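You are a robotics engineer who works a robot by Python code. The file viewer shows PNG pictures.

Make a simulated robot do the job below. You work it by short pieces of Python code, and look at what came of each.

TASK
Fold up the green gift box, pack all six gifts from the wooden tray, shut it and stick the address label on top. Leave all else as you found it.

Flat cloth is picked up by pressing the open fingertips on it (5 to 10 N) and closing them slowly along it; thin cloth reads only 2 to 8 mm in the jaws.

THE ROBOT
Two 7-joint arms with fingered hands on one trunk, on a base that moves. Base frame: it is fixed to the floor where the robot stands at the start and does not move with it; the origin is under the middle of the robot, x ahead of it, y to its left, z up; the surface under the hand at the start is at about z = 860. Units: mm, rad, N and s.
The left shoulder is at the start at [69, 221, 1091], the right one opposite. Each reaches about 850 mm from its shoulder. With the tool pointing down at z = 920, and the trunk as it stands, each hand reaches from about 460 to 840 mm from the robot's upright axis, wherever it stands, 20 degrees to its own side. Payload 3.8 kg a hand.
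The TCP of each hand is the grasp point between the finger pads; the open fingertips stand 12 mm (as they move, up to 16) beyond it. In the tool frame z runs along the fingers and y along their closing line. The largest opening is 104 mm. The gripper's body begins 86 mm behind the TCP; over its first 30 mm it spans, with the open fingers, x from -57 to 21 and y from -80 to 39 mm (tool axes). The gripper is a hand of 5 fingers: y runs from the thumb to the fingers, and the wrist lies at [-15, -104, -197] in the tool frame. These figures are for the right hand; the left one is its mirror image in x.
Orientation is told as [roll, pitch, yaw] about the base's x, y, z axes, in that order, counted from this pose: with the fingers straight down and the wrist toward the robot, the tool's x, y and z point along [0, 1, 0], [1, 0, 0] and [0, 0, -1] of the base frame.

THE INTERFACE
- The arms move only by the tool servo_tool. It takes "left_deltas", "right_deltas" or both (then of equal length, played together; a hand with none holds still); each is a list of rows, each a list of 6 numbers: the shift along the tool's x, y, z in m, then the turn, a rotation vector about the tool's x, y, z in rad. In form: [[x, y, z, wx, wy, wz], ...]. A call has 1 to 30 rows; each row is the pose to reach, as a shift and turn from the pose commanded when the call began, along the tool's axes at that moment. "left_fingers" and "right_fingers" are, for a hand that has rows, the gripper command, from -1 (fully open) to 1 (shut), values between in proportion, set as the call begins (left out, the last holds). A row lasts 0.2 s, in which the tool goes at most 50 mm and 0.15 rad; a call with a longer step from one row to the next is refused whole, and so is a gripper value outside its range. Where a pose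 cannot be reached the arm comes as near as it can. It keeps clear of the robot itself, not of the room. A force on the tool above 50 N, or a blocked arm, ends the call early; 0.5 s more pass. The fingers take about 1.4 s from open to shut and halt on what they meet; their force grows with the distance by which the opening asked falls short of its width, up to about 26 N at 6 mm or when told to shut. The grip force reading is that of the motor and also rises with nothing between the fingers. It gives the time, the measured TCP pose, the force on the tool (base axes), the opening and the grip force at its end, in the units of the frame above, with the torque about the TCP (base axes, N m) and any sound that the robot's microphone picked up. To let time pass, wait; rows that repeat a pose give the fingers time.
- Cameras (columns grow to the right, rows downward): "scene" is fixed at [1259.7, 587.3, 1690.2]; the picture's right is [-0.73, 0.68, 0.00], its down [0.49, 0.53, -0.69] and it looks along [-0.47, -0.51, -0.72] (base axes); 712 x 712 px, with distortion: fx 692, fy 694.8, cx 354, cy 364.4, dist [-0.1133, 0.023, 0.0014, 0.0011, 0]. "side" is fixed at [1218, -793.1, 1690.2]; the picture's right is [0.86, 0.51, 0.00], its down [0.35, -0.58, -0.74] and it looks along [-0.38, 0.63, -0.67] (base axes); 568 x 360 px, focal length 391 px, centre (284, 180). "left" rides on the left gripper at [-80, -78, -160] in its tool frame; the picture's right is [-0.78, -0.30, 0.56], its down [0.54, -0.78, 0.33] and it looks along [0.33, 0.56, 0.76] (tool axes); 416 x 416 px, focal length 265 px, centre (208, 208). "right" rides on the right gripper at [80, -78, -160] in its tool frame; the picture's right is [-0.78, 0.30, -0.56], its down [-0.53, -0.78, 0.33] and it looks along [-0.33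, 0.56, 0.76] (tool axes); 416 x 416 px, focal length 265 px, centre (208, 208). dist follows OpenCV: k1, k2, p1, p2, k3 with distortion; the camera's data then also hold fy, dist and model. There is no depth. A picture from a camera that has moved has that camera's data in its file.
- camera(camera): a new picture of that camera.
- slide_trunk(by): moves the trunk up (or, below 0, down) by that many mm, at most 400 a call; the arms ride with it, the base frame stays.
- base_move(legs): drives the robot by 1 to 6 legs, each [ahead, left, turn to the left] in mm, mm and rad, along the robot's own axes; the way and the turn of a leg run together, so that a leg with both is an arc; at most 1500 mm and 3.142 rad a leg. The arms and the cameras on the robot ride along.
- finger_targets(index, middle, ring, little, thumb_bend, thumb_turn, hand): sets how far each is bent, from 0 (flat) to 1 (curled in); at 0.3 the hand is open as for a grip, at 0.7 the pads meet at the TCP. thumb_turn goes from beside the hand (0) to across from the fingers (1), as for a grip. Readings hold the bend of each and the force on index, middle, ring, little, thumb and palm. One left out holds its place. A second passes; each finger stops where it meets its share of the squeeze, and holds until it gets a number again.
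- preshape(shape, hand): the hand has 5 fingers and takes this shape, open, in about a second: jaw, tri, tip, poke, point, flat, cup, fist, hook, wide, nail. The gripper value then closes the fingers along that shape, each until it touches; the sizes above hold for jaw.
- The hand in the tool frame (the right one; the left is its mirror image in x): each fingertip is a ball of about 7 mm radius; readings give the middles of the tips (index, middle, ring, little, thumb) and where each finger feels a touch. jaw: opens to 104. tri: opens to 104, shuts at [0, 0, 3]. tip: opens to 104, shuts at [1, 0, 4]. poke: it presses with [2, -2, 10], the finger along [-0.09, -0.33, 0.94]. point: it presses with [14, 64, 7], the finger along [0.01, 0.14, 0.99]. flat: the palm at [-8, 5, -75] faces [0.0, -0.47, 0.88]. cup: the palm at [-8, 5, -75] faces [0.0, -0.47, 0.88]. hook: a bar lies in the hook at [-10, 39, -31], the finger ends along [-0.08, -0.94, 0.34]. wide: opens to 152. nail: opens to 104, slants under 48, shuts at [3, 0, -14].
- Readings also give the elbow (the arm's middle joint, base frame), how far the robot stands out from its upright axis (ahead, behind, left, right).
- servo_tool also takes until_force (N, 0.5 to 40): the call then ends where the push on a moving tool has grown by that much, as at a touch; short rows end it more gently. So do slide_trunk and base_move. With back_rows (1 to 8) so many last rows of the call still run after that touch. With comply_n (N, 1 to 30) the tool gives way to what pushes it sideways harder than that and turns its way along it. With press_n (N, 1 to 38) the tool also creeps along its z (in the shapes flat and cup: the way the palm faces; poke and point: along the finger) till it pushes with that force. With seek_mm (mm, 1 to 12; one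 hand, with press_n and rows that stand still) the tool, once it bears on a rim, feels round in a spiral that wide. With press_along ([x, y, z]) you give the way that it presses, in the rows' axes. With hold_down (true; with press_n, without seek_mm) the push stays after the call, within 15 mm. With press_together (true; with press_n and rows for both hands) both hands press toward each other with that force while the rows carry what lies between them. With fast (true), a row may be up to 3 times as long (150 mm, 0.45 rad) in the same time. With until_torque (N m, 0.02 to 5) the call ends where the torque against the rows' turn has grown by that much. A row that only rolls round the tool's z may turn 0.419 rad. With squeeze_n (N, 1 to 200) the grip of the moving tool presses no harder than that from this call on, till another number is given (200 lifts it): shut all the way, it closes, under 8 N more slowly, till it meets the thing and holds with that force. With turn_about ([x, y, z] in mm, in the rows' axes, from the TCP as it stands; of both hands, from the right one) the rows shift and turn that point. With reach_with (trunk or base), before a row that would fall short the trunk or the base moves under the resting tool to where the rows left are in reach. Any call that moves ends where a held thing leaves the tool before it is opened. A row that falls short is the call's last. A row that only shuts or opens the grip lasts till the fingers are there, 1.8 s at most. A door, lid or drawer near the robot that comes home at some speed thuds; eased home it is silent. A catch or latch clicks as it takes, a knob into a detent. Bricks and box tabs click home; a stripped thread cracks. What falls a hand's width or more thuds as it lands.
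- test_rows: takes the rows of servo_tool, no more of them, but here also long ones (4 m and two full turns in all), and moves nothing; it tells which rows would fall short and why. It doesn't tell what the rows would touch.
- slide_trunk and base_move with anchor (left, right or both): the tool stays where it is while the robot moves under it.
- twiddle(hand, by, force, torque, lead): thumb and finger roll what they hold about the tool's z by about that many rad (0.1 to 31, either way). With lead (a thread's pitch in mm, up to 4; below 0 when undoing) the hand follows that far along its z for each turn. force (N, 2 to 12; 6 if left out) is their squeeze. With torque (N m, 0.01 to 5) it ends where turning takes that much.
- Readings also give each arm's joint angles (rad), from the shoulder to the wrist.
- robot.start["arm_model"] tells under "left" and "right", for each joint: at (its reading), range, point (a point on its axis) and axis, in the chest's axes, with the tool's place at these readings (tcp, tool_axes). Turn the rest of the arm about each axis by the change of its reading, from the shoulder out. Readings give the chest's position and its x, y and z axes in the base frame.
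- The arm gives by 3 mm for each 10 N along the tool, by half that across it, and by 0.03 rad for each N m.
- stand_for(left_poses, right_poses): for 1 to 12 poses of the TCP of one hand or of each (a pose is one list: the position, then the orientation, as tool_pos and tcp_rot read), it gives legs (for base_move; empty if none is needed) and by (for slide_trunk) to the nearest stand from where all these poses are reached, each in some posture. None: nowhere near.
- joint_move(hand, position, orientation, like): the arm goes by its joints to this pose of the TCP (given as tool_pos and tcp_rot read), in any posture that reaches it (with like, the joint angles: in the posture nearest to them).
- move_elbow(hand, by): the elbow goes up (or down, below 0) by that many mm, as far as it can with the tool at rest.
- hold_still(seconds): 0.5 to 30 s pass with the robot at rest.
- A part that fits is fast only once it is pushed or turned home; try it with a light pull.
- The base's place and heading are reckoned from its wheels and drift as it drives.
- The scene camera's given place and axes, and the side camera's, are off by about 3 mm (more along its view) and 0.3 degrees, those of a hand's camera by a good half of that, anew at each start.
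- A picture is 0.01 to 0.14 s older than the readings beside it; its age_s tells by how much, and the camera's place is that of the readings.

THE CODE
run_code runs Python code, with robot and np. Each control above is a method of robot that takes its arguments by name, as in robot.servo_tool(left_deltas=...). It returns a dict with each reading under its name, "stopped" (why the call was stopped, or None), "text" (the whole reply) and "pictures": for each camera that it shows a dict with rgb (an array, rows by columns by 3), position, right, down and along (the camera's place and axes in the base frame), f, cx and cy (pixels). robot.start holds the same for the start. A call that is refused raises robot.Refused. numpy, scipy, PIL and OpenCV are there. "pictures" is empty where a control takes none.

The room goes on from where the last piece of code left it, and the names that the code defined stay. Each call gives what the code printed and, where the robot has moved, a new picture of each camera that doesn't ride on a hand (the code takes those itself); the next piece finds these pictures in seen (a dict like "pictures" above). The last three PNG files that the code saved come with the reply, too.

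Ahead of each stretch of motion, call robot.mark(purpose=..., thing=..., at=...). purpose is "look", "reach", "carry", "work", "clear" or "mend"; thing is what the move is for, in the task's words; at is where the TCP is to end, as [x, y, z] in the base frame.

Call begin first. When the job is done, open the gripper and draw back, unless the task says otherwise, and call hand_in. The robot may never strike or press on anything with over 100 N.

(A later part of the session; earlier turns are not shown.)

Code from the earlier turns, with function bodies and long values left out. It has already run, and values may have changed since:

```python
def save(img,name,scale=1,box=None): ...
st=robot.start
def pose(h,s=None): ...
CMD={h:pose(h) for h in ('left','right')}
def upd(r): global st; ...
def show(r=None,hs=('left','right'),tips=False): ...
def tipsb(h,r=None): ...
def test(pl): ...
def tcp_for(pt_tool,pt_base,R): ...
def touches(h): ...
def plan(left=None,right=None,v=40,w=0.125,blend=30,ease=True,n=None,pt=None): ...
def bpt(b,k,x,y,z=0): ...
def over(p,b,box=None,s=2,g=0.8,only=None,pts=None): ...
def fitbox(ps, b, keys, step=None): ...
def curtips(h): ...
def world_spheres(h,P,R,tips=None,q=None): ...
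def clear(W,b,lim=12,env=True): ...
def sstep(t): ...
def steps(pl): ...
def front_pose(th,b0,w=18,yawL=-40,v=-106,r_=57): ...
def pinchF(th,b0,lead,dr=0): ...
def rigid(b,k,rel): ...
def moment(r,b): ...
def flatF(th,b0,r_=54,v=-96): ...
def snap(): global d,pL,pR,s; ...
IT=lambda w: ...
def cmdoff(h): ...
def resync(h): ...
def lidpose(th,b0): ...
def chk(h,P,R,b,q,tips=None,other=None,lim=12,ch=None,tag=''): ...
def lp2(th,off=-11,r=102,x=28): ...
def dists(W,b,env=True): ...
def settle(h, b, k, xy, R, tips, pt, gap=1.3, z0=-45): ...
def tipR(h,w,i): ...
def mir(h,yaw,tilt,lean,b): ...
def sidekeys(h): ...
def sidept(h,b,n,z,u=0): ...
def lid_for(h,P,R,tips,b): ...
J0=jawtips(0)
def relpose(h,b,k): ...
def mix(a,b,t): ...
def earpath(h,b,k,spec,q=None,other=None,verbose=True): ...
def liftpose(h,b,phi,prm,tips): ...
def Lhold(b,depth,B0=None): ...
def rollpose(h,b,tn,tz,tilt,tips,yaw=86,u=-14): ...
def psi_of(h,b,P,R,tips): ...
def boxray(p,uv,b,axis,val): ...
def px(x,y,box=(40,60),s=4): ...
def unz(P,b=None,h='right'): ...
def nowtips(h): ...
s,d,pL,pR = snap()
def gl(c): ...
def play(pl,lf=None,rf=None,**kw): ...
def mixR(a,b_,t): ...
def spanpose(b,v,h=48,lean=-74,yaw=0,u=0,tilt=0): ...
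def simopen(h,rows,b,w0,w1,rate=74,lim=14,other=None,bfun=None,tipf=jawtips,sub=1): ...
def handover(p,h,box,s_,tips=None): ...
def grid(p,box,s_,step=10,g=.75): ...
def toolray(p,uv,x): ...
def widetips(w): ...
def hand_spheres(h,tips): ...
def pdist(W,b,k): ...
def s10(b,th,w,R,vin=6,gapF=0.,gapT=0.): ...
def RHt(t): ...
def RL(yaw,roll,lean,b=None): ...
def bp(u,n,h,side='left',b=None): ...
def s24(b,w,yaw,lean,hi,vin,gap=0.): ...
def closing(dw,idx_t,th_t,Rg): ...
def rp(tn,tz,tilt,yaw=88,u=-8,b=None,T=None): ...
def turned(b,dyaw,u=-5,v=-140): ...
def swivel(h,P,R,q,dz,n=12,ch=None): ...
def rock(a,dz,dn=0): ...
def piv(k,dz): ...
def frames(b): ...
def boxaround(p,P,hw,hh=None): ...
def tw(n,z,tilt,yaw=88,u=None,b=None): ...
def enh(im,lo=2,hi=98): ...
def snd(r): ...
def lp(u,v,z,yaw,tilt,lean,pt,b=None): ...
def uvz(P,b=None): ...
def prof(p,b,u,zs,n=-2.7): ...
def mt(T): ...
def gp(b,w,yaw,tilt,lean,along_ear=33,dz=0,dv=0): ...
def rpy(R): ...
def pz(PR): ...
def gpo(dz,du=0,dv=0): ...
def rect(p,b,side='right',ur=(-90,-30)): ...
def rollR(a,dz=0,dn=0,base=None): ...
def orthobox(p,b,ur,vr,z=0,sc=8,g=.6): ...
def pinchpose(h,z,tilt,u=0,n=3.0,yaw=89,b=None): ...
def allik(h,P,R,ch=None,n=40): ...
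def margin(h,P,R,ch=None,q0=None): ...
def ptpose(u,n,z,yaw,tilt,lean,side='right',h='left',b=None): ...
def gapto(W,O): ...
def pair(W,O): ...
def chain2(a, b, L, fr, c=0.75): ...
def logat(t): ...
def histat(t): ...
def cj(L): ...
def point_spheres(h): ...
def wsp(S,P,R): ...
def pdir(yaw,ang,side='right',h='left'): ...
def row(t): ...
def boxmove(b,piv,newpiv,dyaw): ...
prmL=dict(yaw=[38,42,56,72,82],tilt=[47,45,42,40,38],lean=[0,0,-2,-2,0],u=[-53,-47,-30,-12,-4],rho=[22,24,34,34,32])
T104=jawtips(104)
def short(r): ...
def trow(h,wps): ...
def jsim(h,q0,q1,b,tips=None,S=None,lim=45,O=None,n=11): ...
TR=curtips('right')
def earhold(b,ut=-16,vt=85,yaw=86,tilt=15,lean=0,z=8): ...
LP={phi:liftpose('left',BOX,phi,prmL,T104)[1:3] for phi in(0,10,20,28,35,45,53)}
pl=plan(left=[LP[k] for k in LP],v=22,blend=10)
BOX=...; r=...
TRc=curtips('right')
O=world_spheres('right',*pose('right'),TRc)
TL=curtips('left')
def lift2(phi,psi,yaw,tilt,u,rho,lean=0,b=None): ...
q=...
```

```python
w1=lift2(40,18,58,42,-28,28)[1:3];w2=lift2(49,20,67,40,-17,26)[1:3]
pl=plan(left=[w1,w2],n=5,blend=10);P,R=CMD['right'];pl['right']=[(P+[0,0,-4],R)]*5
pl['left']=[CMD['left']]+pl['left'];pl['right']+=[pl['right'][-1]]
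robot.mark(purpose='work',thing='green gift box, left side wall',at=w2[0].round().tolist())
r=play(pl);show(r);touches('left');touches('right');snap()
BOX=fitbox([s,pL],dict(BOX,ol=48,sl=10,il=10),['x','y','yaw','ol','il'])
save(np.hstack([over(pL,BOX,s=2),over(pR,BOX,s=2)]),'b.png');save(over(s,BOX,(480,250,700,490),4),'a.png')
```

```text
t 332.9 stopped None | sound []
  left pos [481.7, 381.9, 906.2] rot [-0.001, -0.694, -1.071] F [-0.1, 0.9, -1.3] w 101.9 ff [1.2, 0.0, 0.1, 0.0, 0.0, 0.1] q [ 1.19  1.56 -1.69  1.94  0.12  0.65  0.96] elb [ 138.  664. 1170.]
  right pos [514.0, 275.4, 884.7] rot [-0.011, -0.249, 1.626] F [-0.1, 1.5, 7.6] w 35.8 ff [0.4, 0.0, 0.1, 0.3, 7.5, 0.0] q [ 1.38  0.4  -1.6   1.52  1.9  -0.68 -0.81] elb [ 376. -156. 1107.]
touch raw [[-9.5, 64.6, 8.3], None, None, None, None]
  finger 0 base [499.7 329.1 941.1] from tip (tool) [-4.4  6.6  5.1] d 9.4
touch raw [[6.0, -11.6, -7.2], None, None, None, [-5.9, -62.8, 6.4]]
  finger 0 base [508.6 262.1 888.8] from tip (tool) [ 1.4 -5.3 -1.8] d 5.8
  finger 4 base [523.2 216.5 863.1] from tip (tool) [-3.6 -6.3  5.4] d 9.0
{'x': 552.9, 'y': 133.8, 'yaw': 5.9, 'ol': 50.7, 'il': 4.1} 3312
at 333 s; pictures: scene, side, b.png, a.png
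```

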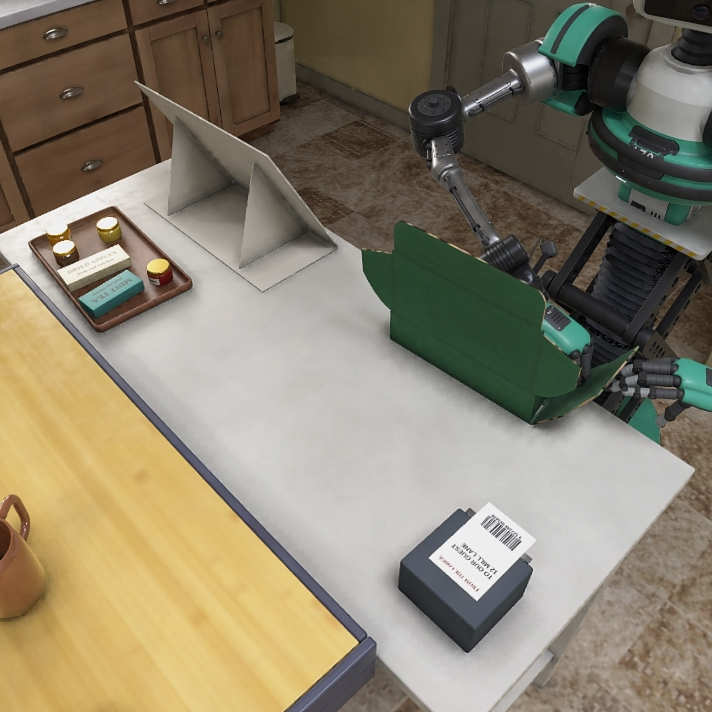

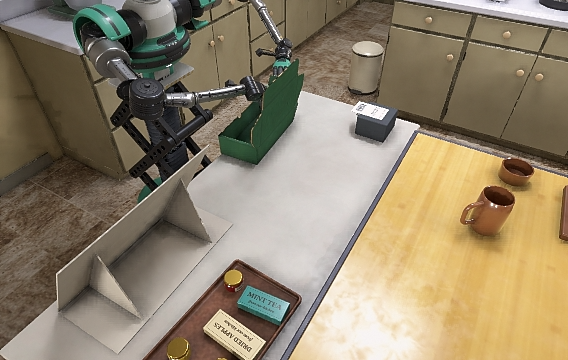

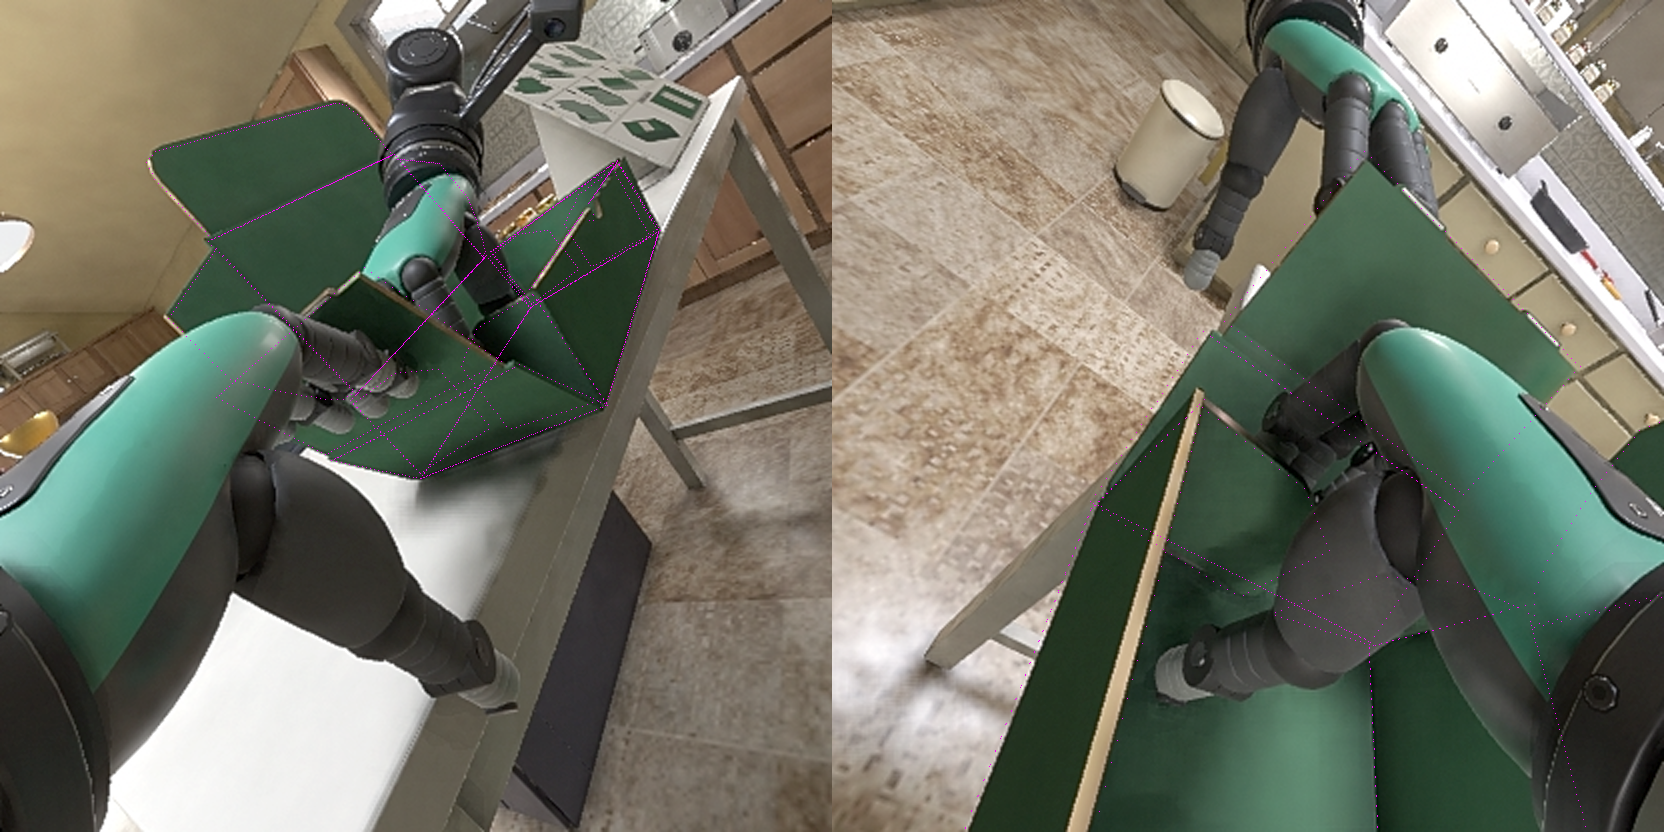

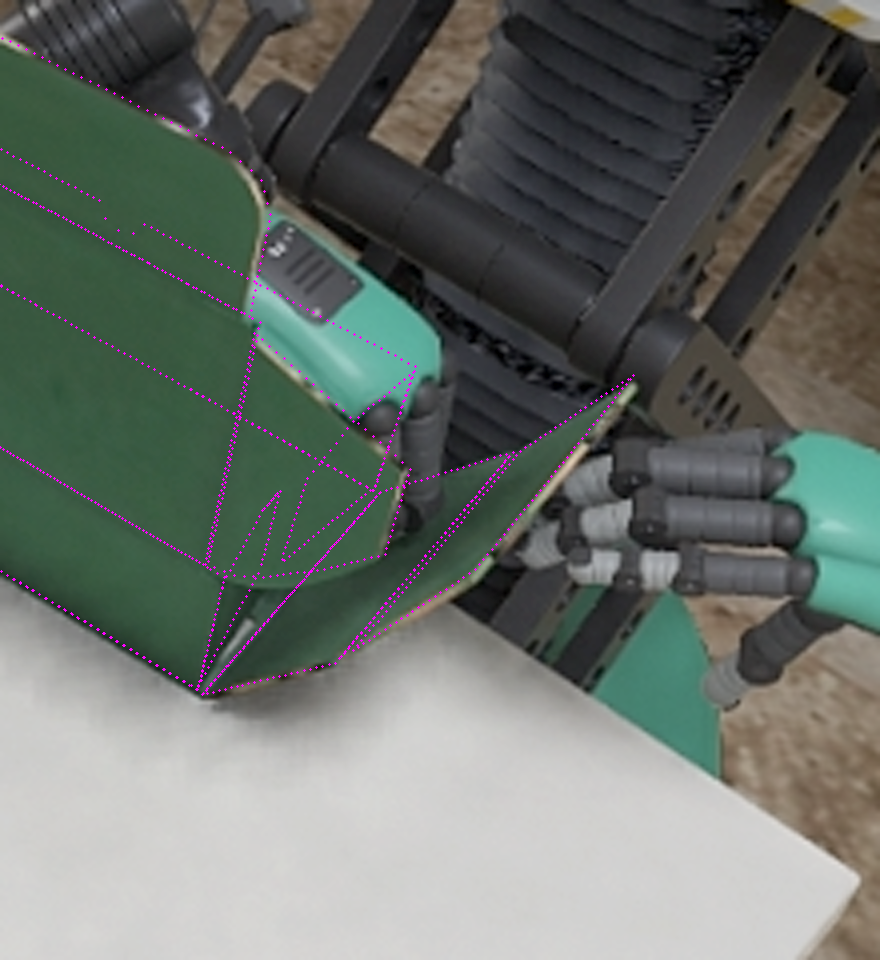

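```python
BOX.update(fl=86,bl=83)
P,R=CMD['right'];th=P+R@curtips('right')[4];print(uvz(th),curtips('right'))
ut,vt,zt=uvz(th)[0];yw=np.degrees(pose('right')[1][1,1]*0+np.arctan2(R[1,1],R[0,1]))-BOX['yaw'];print(yw)
OL=world_spheres('left',*pose('left'))
rowsA=[]
for t,k in zip((19,25,31,36,40,42,43),(0.15,.4,.7,1,1,1,1)):
    Rr=mir('right',yw-(t-15)*.3,t,0,BOX);tt=curtips('right')[4]*(1-k)+TR[4]*k
    rowsA.append((tcp_for(tt,bpt(BOX,'base',ut,vt,zt+(t-15)/27*2.5),Rr),Rr))
q=np.array(st['right_joint angles'])
for i,(P_,R_) in enumerate(rowsA):
  for lag in(0,):
    T=TR.copy();T[:4,1]=min(59,-3+9*(i+1))
    q=chk('right',P_,R_,BOX,q,T,other=OL,lim=10,tag=str(i))
print(chk('right',P_,R_,BOX,q,TR,other=OL,lim=20))
print(trow('right',rowsA))
```

```text
[[-24.   90.7   3.4]] [[  4.6  -6.3  -5.4]
 [-10.1  -2.5  -5.2]
 [-25.9  -4.6  -9.3]
 [-37.7  -0.6 -18.9]
 [ -2.3 -56.5   1. ]]
87.32023326778493
0 [516. 275. 886.] ik 0.0 0.0 m 0.8 [ 1.31  0.43 -1.54  1.53  1.96 -0.65 -0.9 ] gap 32 | lit-bl:-7 ring-bl:-5 thumb-base:-5 mid-ol:-4 idx-ol:-2 thumb-table:-2 mid-fl:0 ring-ol:0 idx-fl:2
1 [518. 273. 893.] ik 0.0 0.0 m 0.81 [ 1.23  0.48 -1.47  1.55  2.02 -0.61 -0.99] gap 30 | lit-bl:-6 thumb-base:-4 ring-bl:-1 thumb-table:-1 idx-ol:0 mid-ol:0 ring-ol:5 mid-fl:6 idx-fl:8
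2 [520. 271. 899.] ik 0.0 0.0 m 0.75 [ 1.13  0.51 -1.38  1.57  2.08 -0.58 -1.1 ] gap 33 | lit-bl:-5 thumb-base:-3 thumb-table:0 ring-bl:3 idx-ol:5 mid-ol:5 mid-sl:9
3 [522. 269. 904.] ik 0.0 0.0 m 0.69 [ 1.04  0.53 -1.3   1.59  2.14 -0.56 -1.2 ] gap 31 | thumb-base:-2 thumb-table:1 lit-bl:4 ring-bl:6 idx-ol:9
4 [523. 266. 908.] ik 0.0 0.0 m 0.64 [ 0.97  0.54 -1.23  1.59  2.2  -0.56 -1.29] gap 30 | thumb-base:-1 thumb-table:1
5 [523. 265. 910.] ik 0.0 0.0 m 0.61 [ 0.93  0.54 -1.2   1.6   2.22 -0.56 -1.34] gap 26 | thumb-base:-1 thumb-table:1
6 [523. 264. 911.] ik 0.0 0.0 m 0.6 [ 0.91  0.54 -1.18  1.6   2.23 -0.56 -1.36] gap 23 | thumb-base:-1 thumb-table:1
 [523. 264. 911.] ik 0.0 0.0 m 0.6 [ 0.91  0.54 -1.18  1.6   2.23 -0.56 -1.36] gap 25 | thumb-base:-1 thumb-table:1 fore-front:11 idx-il:14 fore-sr:15 mid-il:15 fore-ir:16 wrist-front:18 idx-sl:19
[ 0.91  0.54 -1.18  1.6   2.23 -0.56 -1.36]
every row is in reach
at 333 s; pictures: scene, side
```

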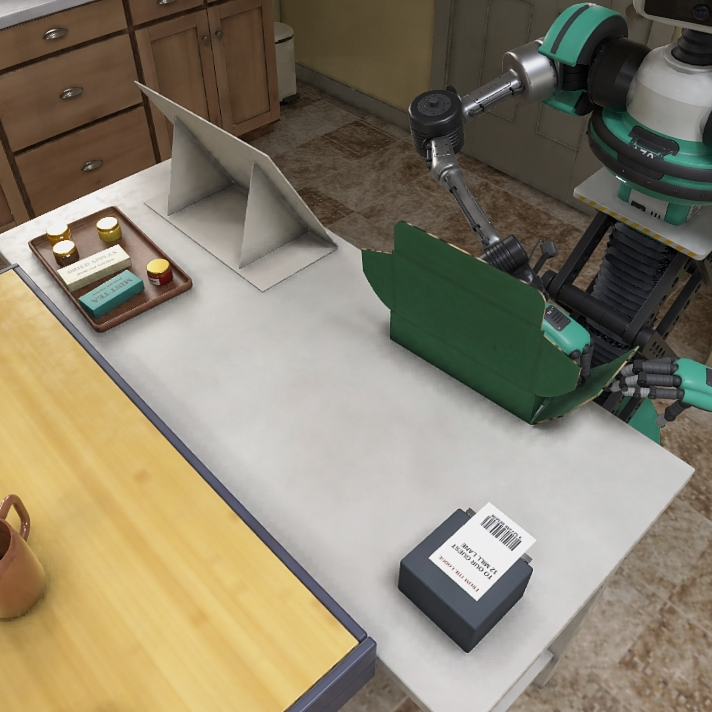

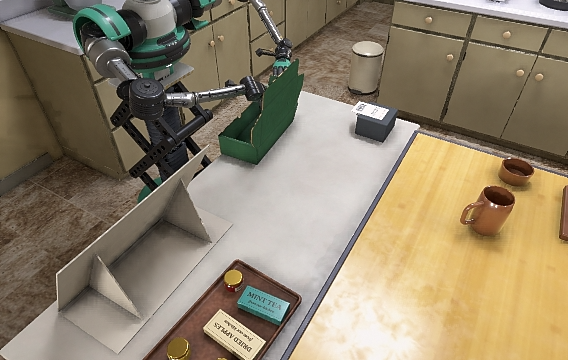

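```python
rowsA=[]
for t,k in zip((21,28.5,35,39,40.5,41),(0.2,.5,1,1,1,1)):
    Rr=mir('right',yw-(t-15)*.3,t,0,BOX);tt=curtips('right')[4]*(1-k)+TR[4]*k
    rowsA.append((tcp_for(tt,bpt(BOX,'base',ut,vt,zt+(t-15)/27*2.5),Rr),Rr))
robot.mark(purpose='clear',thing='green gift box, left ears',at=rowsA[-1][0].round().tolist())
r=play({'right':rowsA},rf=-1);show(r);touches('left');touches('right');snap();print(uvz(tipsb('right')))
BOX=fitbox([s,pL],BOX,['x','y','yaw','ol','il'])
save(np.hstack([over(pL,BOX,s=2),over(pR,BOX,s=2)]),'b.png');save(over(s,BOX,(480,250,700,490),4),'a.png')
```

```text
t 334.8 stopped None | sound []
  left pos [483.0, 382.0, 907.1] rot [-0.001, -0.695, -1.069] F [0.1, 1.8, 1.5] w 101.1 ff [1.7, 0.1, 0.1, 0.0, 0.0, 0.0] q [ 1.19  1.56 -1.69  1.94  0.13  0.65  0.95] elb [ 138.  664. 1170.]
  right pos [523.8, 265.0, 912.1] rot [0.004, -0.708, 1.491] F [-0.4, -0.1, 6.5] w 95.2 ff [0.1, 0.0, 0.0, 0.1, 6.4, 0.1] q [ 0.96  0.54 -1.22  1.6   2.19 -0.56 -1.28] elb [ 314. -197. 1022.]
touch raw [[-11.2, 57.6, 10.4], None, None, None, None]
  finger 0 base [497.7 332.  936. ] from tip (tool) [-4.7  6.1  5.7] d 9.6
touch raw [None, None, None, None, [3.3, -66.2, 7.0]]
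  finger 4 base [516.8 219.7 863.7] from tip (tool) [ 3.1 -7.   5.6] d 9.5
[[-12.3 178.9  83.1]
 [  3.6 179.5  85.1]
 [ 19.2 173.3  87.5]
 [ 32.5 156.  100.1]
 [-23.7  90.2   9.5]]
{'x': 551.1, 'y': 170.5, 'yaw': 6.2, 'ol': 71.3, 'il': -5.8} 2994
at 338 s; pictures: scene, side, b.png, a.png
```

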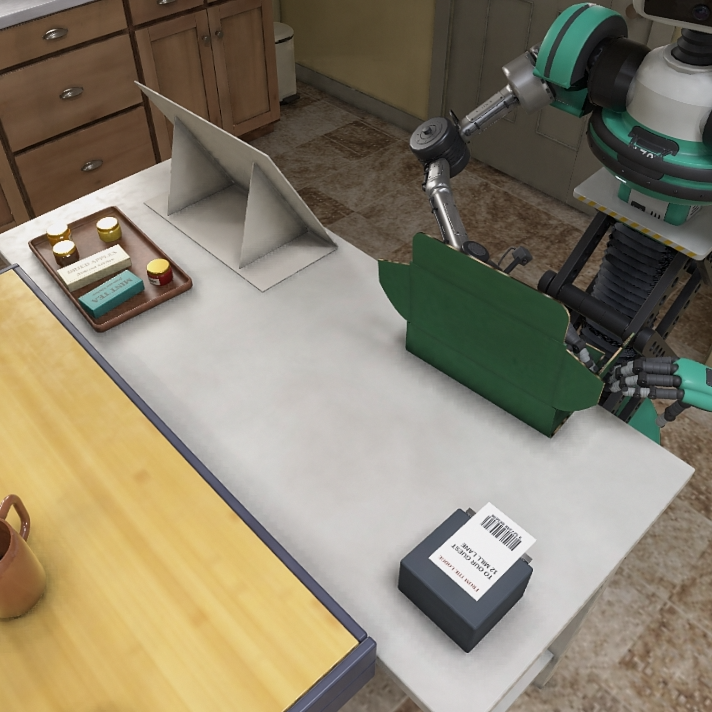

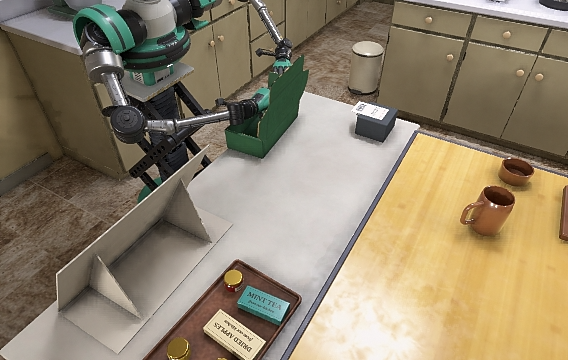

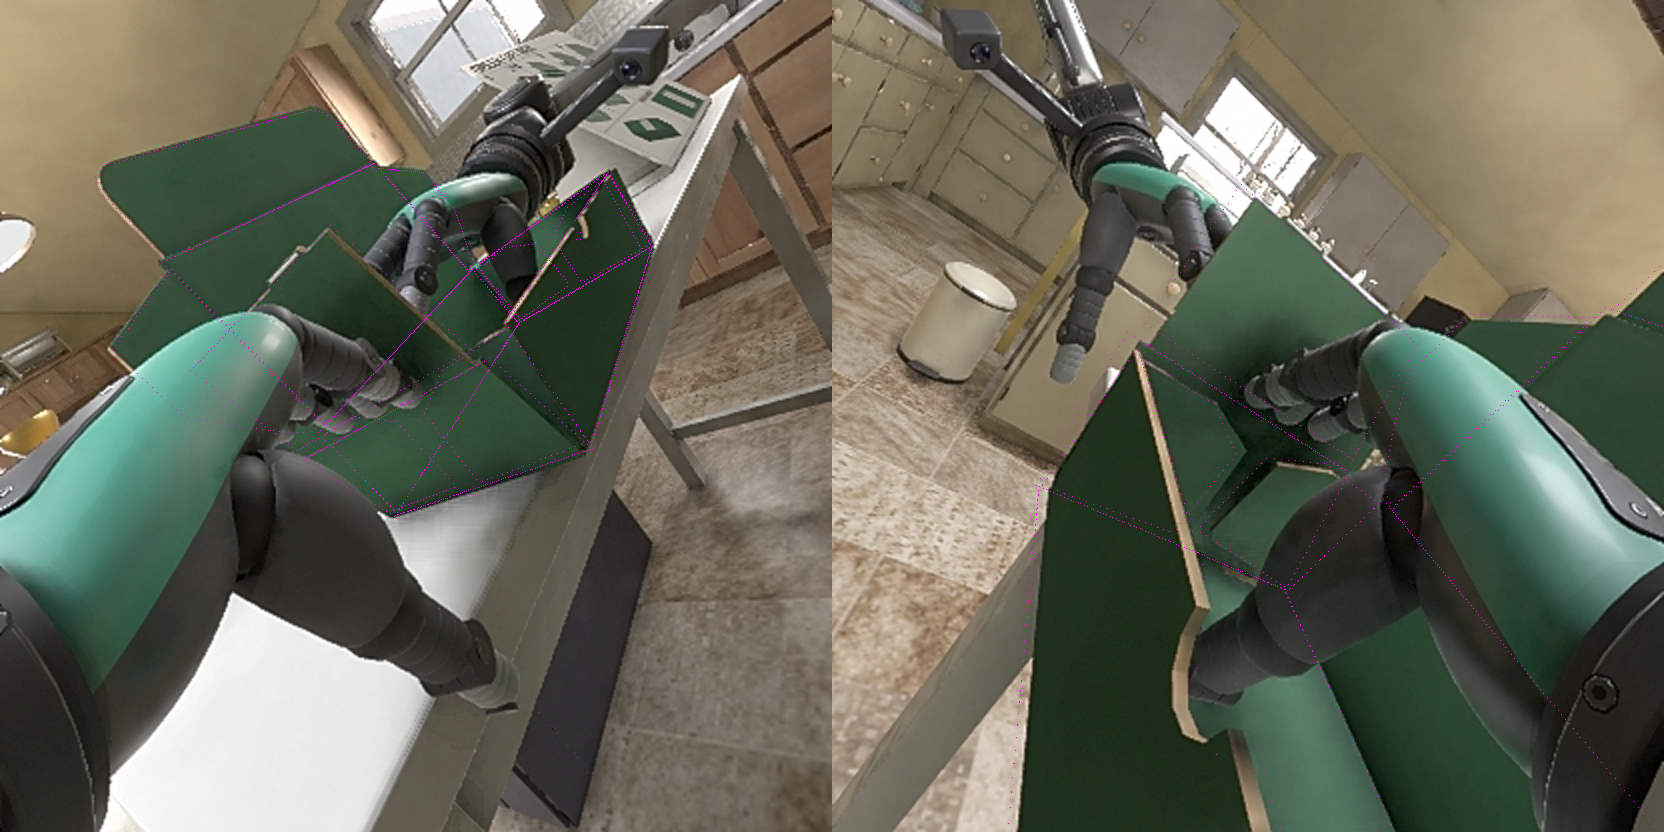

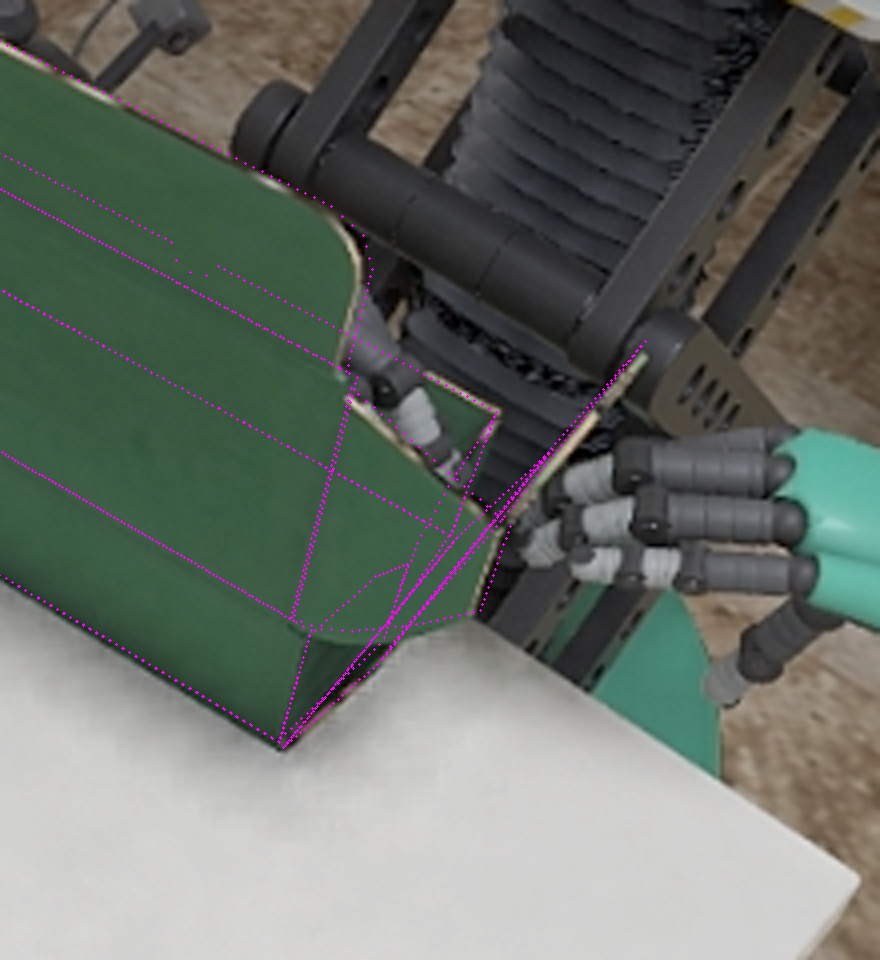

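```python
BOX.update(fl=88,bl=86,sl=2,il=2)
print(cmdoff('left'),cmdoff('right'),CMD['right'][0]-pose('right')[0])
TL=curtips('left');TR=curtips('right');print(TR)
P,R=CMD['right'];th=P+R@TR[4];ut,vt,zt=uvz(th)[0];print(ut,vt,zt)
yw=np.degrees(np.arctan2(R[1,1],R[0,1]))-BOX['yaw']
rowsB=[];TB=[]
for i,t in enumerate((41,40,37,34,31,28,26,25)):
    k=min(1,(i+1)/7);T=TR*(1-k)+J0*k;Rr=mir('right',yw-(41-t)*.5,t,0,BOX)
    rowsB.append((tcp_for(T[4],bpt(BOX,'base',ut+8*k,vt-12*k,zt-2*(i<7)+0.5*k),Rr),Rr));TB.append(T)
wl=[lift2(78,8,73,40,-13,16)[1:3],lift2(88,18,82,39,-6,28)[1:3]]
pl={'right':rowsB,'left':[CMD['left']]*2+plan(left=wl,n=6,blend=10)['left']}
q=np.array(st['right_joint angles']);ql=np.array(st['left_joint angles'])
for i in range(8):
    f=max(0,(i-1)/6);bb=dict(BOX,ol=71+17*f,sl=2+7*f,il=2+7*f)
    q=chk('right',*rowsB[i],bb,q,TB[i],other=world_spheres('left',*pl['left'][i]),lim=12,tag=str(i));ql=chk('left',*pl['left'][i],bb,ql,TL,lim=8,tag='   L')
for psi in(40,60,70,80,90):print(psi,clear(world_spheres('right',*rowsB[-1],J0),dict(BOX,ol=90,sl=psi/2,il=psi/2),15))
test(pl)
```

```text
[-1.66 -0.05 -1.29] [-0.95  1.24 -1.87] [-0.89  0.35 -3.27]
[[  5.1  56.5   3.6]
 [-10.4  60.4   4.3]
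 [-26.8  59.5   0.3]
 [-43.   56.6 -18.9]
 [  0.2 -59.2   1.4]]
-26.2 54.4 5.9
0 [524. 258. 902.] ik 0.0 0.0 m 0.62 [ 0.92  0.55 -1.19  1.59  2.21 -0.58 -1.34] gap 35 | thumb-base:-3 thumb-table:-1 fore-sr:5 idx-fl:6 fore-ir:8 wrist-sr:8 fore-or:9 wrist-ir:10 fore-front:11
   L [482. 382. 906.] ik 0.0 0.0 m 0.54 [ 1.18  1.56 -1.69  1.94  0.14  0.65  0.94]  | mid-il:0 idx-il:2 idx-sl:2 mid-sl:5 idx-ol:6
1 [525. 251. 897.] ik 0.0 0.0 m 0.63 [ 0.92  0.56 -1.2   1.59  2.2  -0.58 -1.33] gap 47 | thumb-base:-3 thumb-table:0 fore-sr:3 fore-ir:5 wrist-sr:5 fore-or:7 wrist-ir:8 fore-front:9 fore-fr:10
   L [482. 382. 906.] ik 0.0 0.0 m 0.54 [ 1.18  1.56 -1.69  1.94  0.14  0.65  0.94]  | mid-il:0 idx-il:2 idx-sl:2 mid-sl:5 idx-ol:6
2 [527. 245. 891.] ik 0.0 0.0 m 0.69 [ 0.97  0.59 -1.26  1.62  2.15 -0.53 -1.24] gap 54 | thumb-base:-3 thumb-table:0 fore-sr:8 fore-ir:10 wrist-sr:10 fore-or:12 wrist-ir:12
   L [484. 380. 910.] ik 0.0 0.0 m 0.56 [ 1.2   1.55 -1.68  1.92  0.1   0.68  0.98]  | idx-il:3 mid-il:3 idx-sl:4 mid-sl:6
3 [528. 239. 886.] ik 0.0 0.0 m 0.75 [ 1.02  0.62 -1.32  1.64  2.09 -0.49 -1.14] gap 61 | thumb-base:-3 thumb-table:0
   L [489. 376. 917.] ik 0.0 0.0 m 0.59 [ 1.22  1.52 -1.67  1.89  0.03  0.72  1.06]  | idx-il:1 mid-il:1 idx-sl:5 ring-il:7
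4 [529. 232. 881.] ik 0.0 0.0 m 0.81 [ 1.08  0.64 -1.39  1.67  2.02 -0.45 -1.03] gap 64 | thumb-base:-3 thumb-table:0
   L [495. 370. 925.] ik 0.0 0.0 m 0.63 [ 1.25  1.48 -1.66  1.86 -0.04  0.77  1.13]  | mid-il:-2 idx-il:-1 ring-il:4
5 [529. 224. 877.] ik 0.0 0.0 m 0.79 [ 1.15  0.66 -1.46  1.69  1.94 -0.42 -0.91] gap 70 | thumb-base:-3 thumb-table:0 mid-base:10 idx-base:11
   L [501. 363. 931.] ik 0.0 0.0 m 0.67 [ 1.28  1.44 -1.65  1.82 -0.09  0.81  1.2 ]  | mid-il:-4 idx-il:-3 ring-il:1
6 [530. 216. 874.] ik 0.0 0.0 m 0.77 [ 1.19  0.68 -1.5   1.71  1.89 -0.41 -0.83] gap 80 | thumb-base:-3 thumb-table:0 mid-base:3 idx-base:4 idx-table:6 mid-table:6 ring-base:8 ring-table:10
   L [505. 358. 935.] ik 0.0 0.0 m 0.7 [ 1.3   1.4  -1.65  1.79 -0.13  0.85  1.23]  | mid-il:-3 idx-il:-2 ring-il:1
7 [530. 217. 875.] ik 0.0 0.0 m 0.76 [ 1.22  0.68 -1.53  1.72  1.86 -0.4  -0.76] gap 78 | thumb-base:-1 thumb-table:2 idx-base:5 mid-base:5 idx-table:8 mid-table:8 ring-base:9
   L [507. 356. 937.] ik 0.0 0.0 m 0.71 [ 1.31  1.39 -1.65  1.77 -0.14  0.87  1.25]  | mid-il:1 idx-il:3 ring-il:6
40 thumb-base:-1 thumb-table:2 idx-base:5 mid-base:5 idx-table:8 mid-table:8 ring-base:9 ring-table:12 thumb-front:15
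60 thumb-base:-1 thumb-table:2 idx-base:5 mid-base:5 idx-table:8 mid-table:8 ring-base:9 ring-table:12 thumb-front:15
70 thumb-base:-1 thumb-table:2 idx-base:5 mid-base:5 idx-table:8 mid-table:8 ring-base:9 palm-il:11 ring-table:12
80 thumb-base:-1 thumb-table:2 idx-base:5 mid-base:5 idx-il:8 idx-table:8 mid-il:8 mid-table:8 palm-il:8
90 thumb-base:-1 mid-il:1 thumb-table:2 idx-il:4 idx-base:5 mid-base:5 idx-table:8 mid-table:8 ring-il:8
8 rows: every row is in reach
left fingertips at the last pose, as now bent (base frame): [[513.0, 309.0, 972.0], [530.0, 311.0, 971.0], [545.0, 317.0, 974.0], [557.0, 335.0, 987.0], [496.0, 399.0, 898.0]]
right fingertips at the last pose, as now bent (base frame): [[535.0, 270.0, 897.0], [553.0, 269.0, 898.0], [568.0, 263.0, 901.0], [581.0, 250.0, 917.0], [517.0, 171.0, 851.0]]
at 342 s; pictures: scene, side
```

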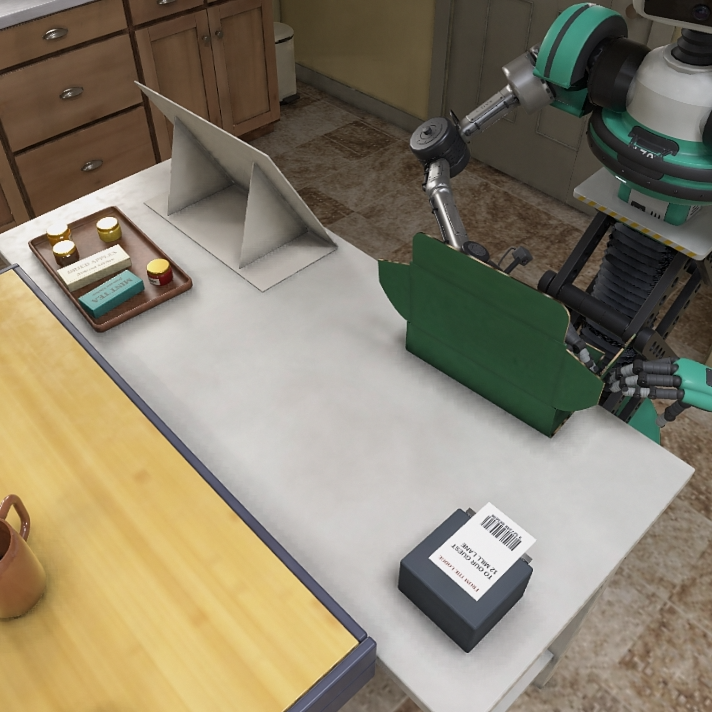

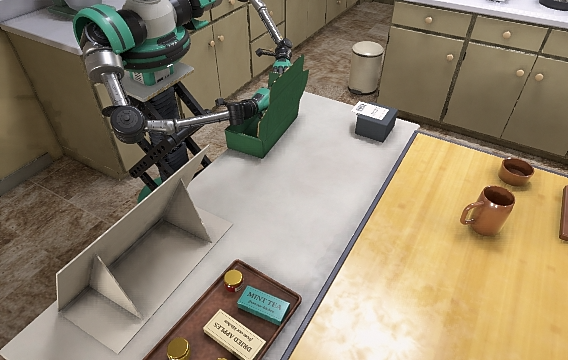

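```python
rowsB=[]
for i,t in enumerate((40,37,33,30,27,25,24,24)):
    k=min(1,(i+1)/7);T=TR*(1-k)+J0*k;Rr=mir('right',yw-(41-t)*.5,t,0,BOX)
    rowsB.append((tcp_for(T[4],bpt(BOX,'base',ut+6*k,vt-8*k,zt-1),Rr),Rr))
robot.mark(purpose='work',thing='green gift box, floor',at=rowsB[-1][0].round().tolist())
r=play({'right':rowsB},rf=1,press_n=9,press_along=list(map(float,CMD['right'][1].T@[0,0,-1])),squeeze_n=26);show(r);touches('left');touches('right');print(resync('right'),resync('left'));snap()
BOX=fitbox([s,pL],BOX,['x','y','yaw','ol','il']);print(uvz(tipsb('right')))
save(np.hstack([over(pL,BOX,s=2),over(pR,BOX,s=2)]),'b.png');save(over(s,BOX,(480,250,700,490),4),'a.png')
```

```text
t 345.2 stopped None | sound []
  left pos [483.2, 381.9, 906.8] rot [-0.001, -0.695, -1.069] F [-0.8, 0.1, 0.5] w 101.1 ff [0.7, 0.1, 0.0, 0.0, 0.0, 0.0] q [ 1.19  1.56 -1.69  1.94  0.13  0.65  0.95] elb [ 138.  664. 1170.]
  right pos [528.8, 222.5, 884.6] rot [0.004, -0.423, 1.345] F [-0.5, -0.9, 2.2] w 56.4 ff [0.0, 0.0, 0.0, 0.1, 2.7, 0.0] q [ 1.28  0.67 -1.58  1.75  1.8  -0.39 -0.66] elb [ 336. -229. 1091.]
touch raw [[-10.2, 61.9, 8.9], None, None, None, None]
  finger 0 base [499.9 330.3 939.6] from tip (tool) [-4.7  5.8  5.9] d 9.5
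touch raw [None, None, None, None, [4.3, -26.7, 12.0]]
  finger 4 base [520.2 204.5 862.7] from tip (tool) [ 4.4 -2.7  8.9] d 10.3
[-0.8 -2.7 -2.1] [-2.  -0.4 -1. ]
{'x': 553.1, 'y': 154.3, 'yaw': 8.2, 'ol': 61.9, 'il': 7.3} 4542
[[ -1.  123.7  42.7]
 [  5.4  93.5  29.6]
 [ 21.2  85.2  33.2]
 [ 33.8  79.8  46.3]
 [-21.7  51.7   8.9]]
at 349 s; pictures: scene, side, b.png, a.png
```

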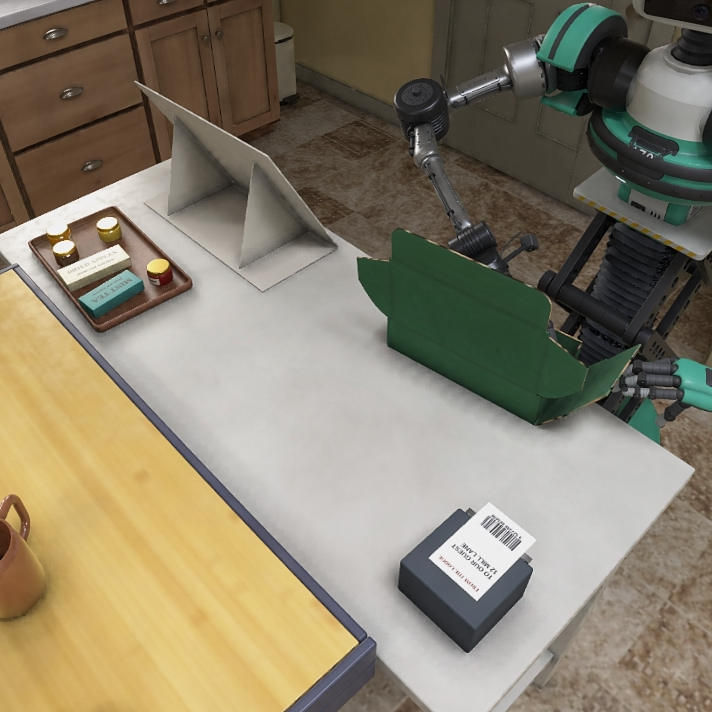

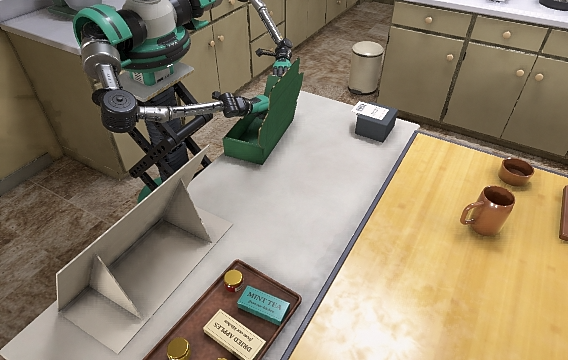

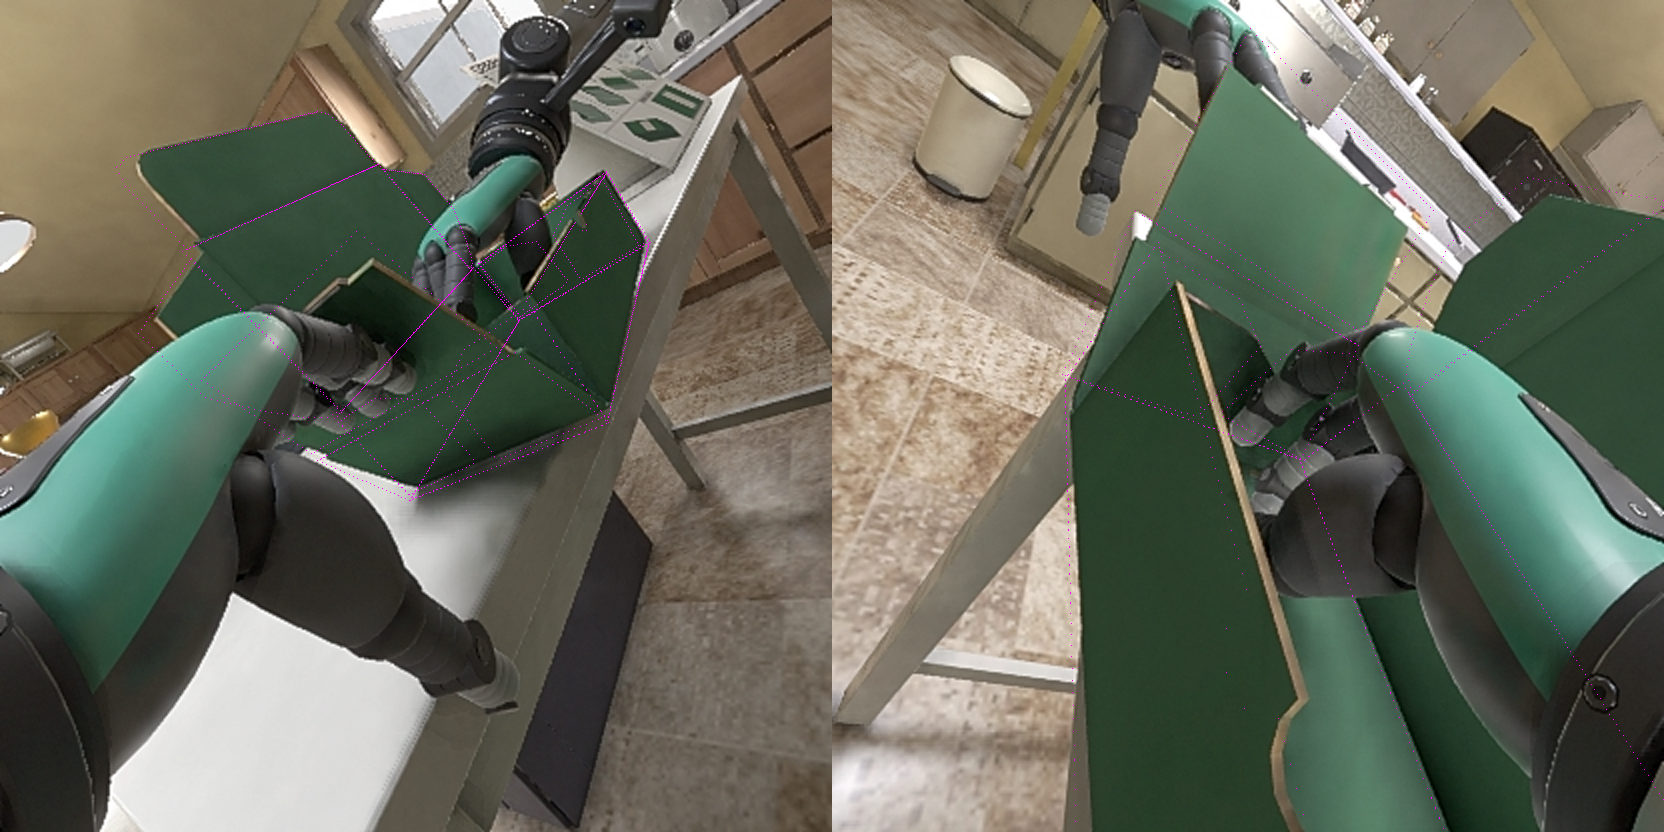

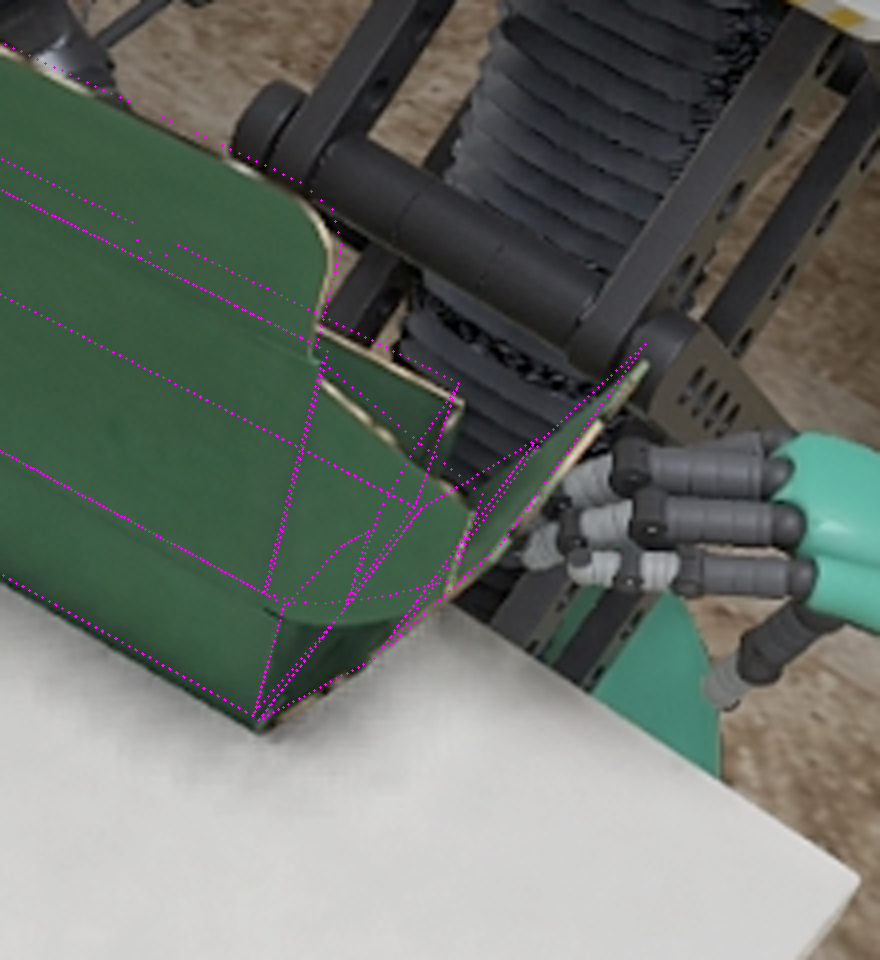

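```python
r=robot.camera(camera='scene');print(r['text'][:600]);print([k for k in r])
snap()
BOX=fitbox([s,d,pL],dict(BOX,y=135,yaw=9,ol=50),['x','y','yaw','ol','il'])
save(np.hstack([over(pL,BOX,s=2),over(pR,BOX,s=2)]),'b.png');save(over(s,BOX,(340,200,700,490),3),'a.png')
r=robot.test_rows(right_deltas=[[0]*6]);print(r['text'])
```

```text
taken
['stopped', 'text', 'taken', 'pictures']
{'x': 560.2, 'y': 137.1, 'yaw': 9.7, 'ol': 54.4, 'il': 3.0} 3549
every row is in reach
right fingertips at the last pose, as now bent (base frame): [[528.0, 250.0, 891.0], [540.0, 224.0, 881.0], [556.0, 219.0, 884.0], [570.0, 213.0, 897.0], [527.0, 219.0, 879.0]]
at 349 s; pictures: scene, side, b.png, a.png
```

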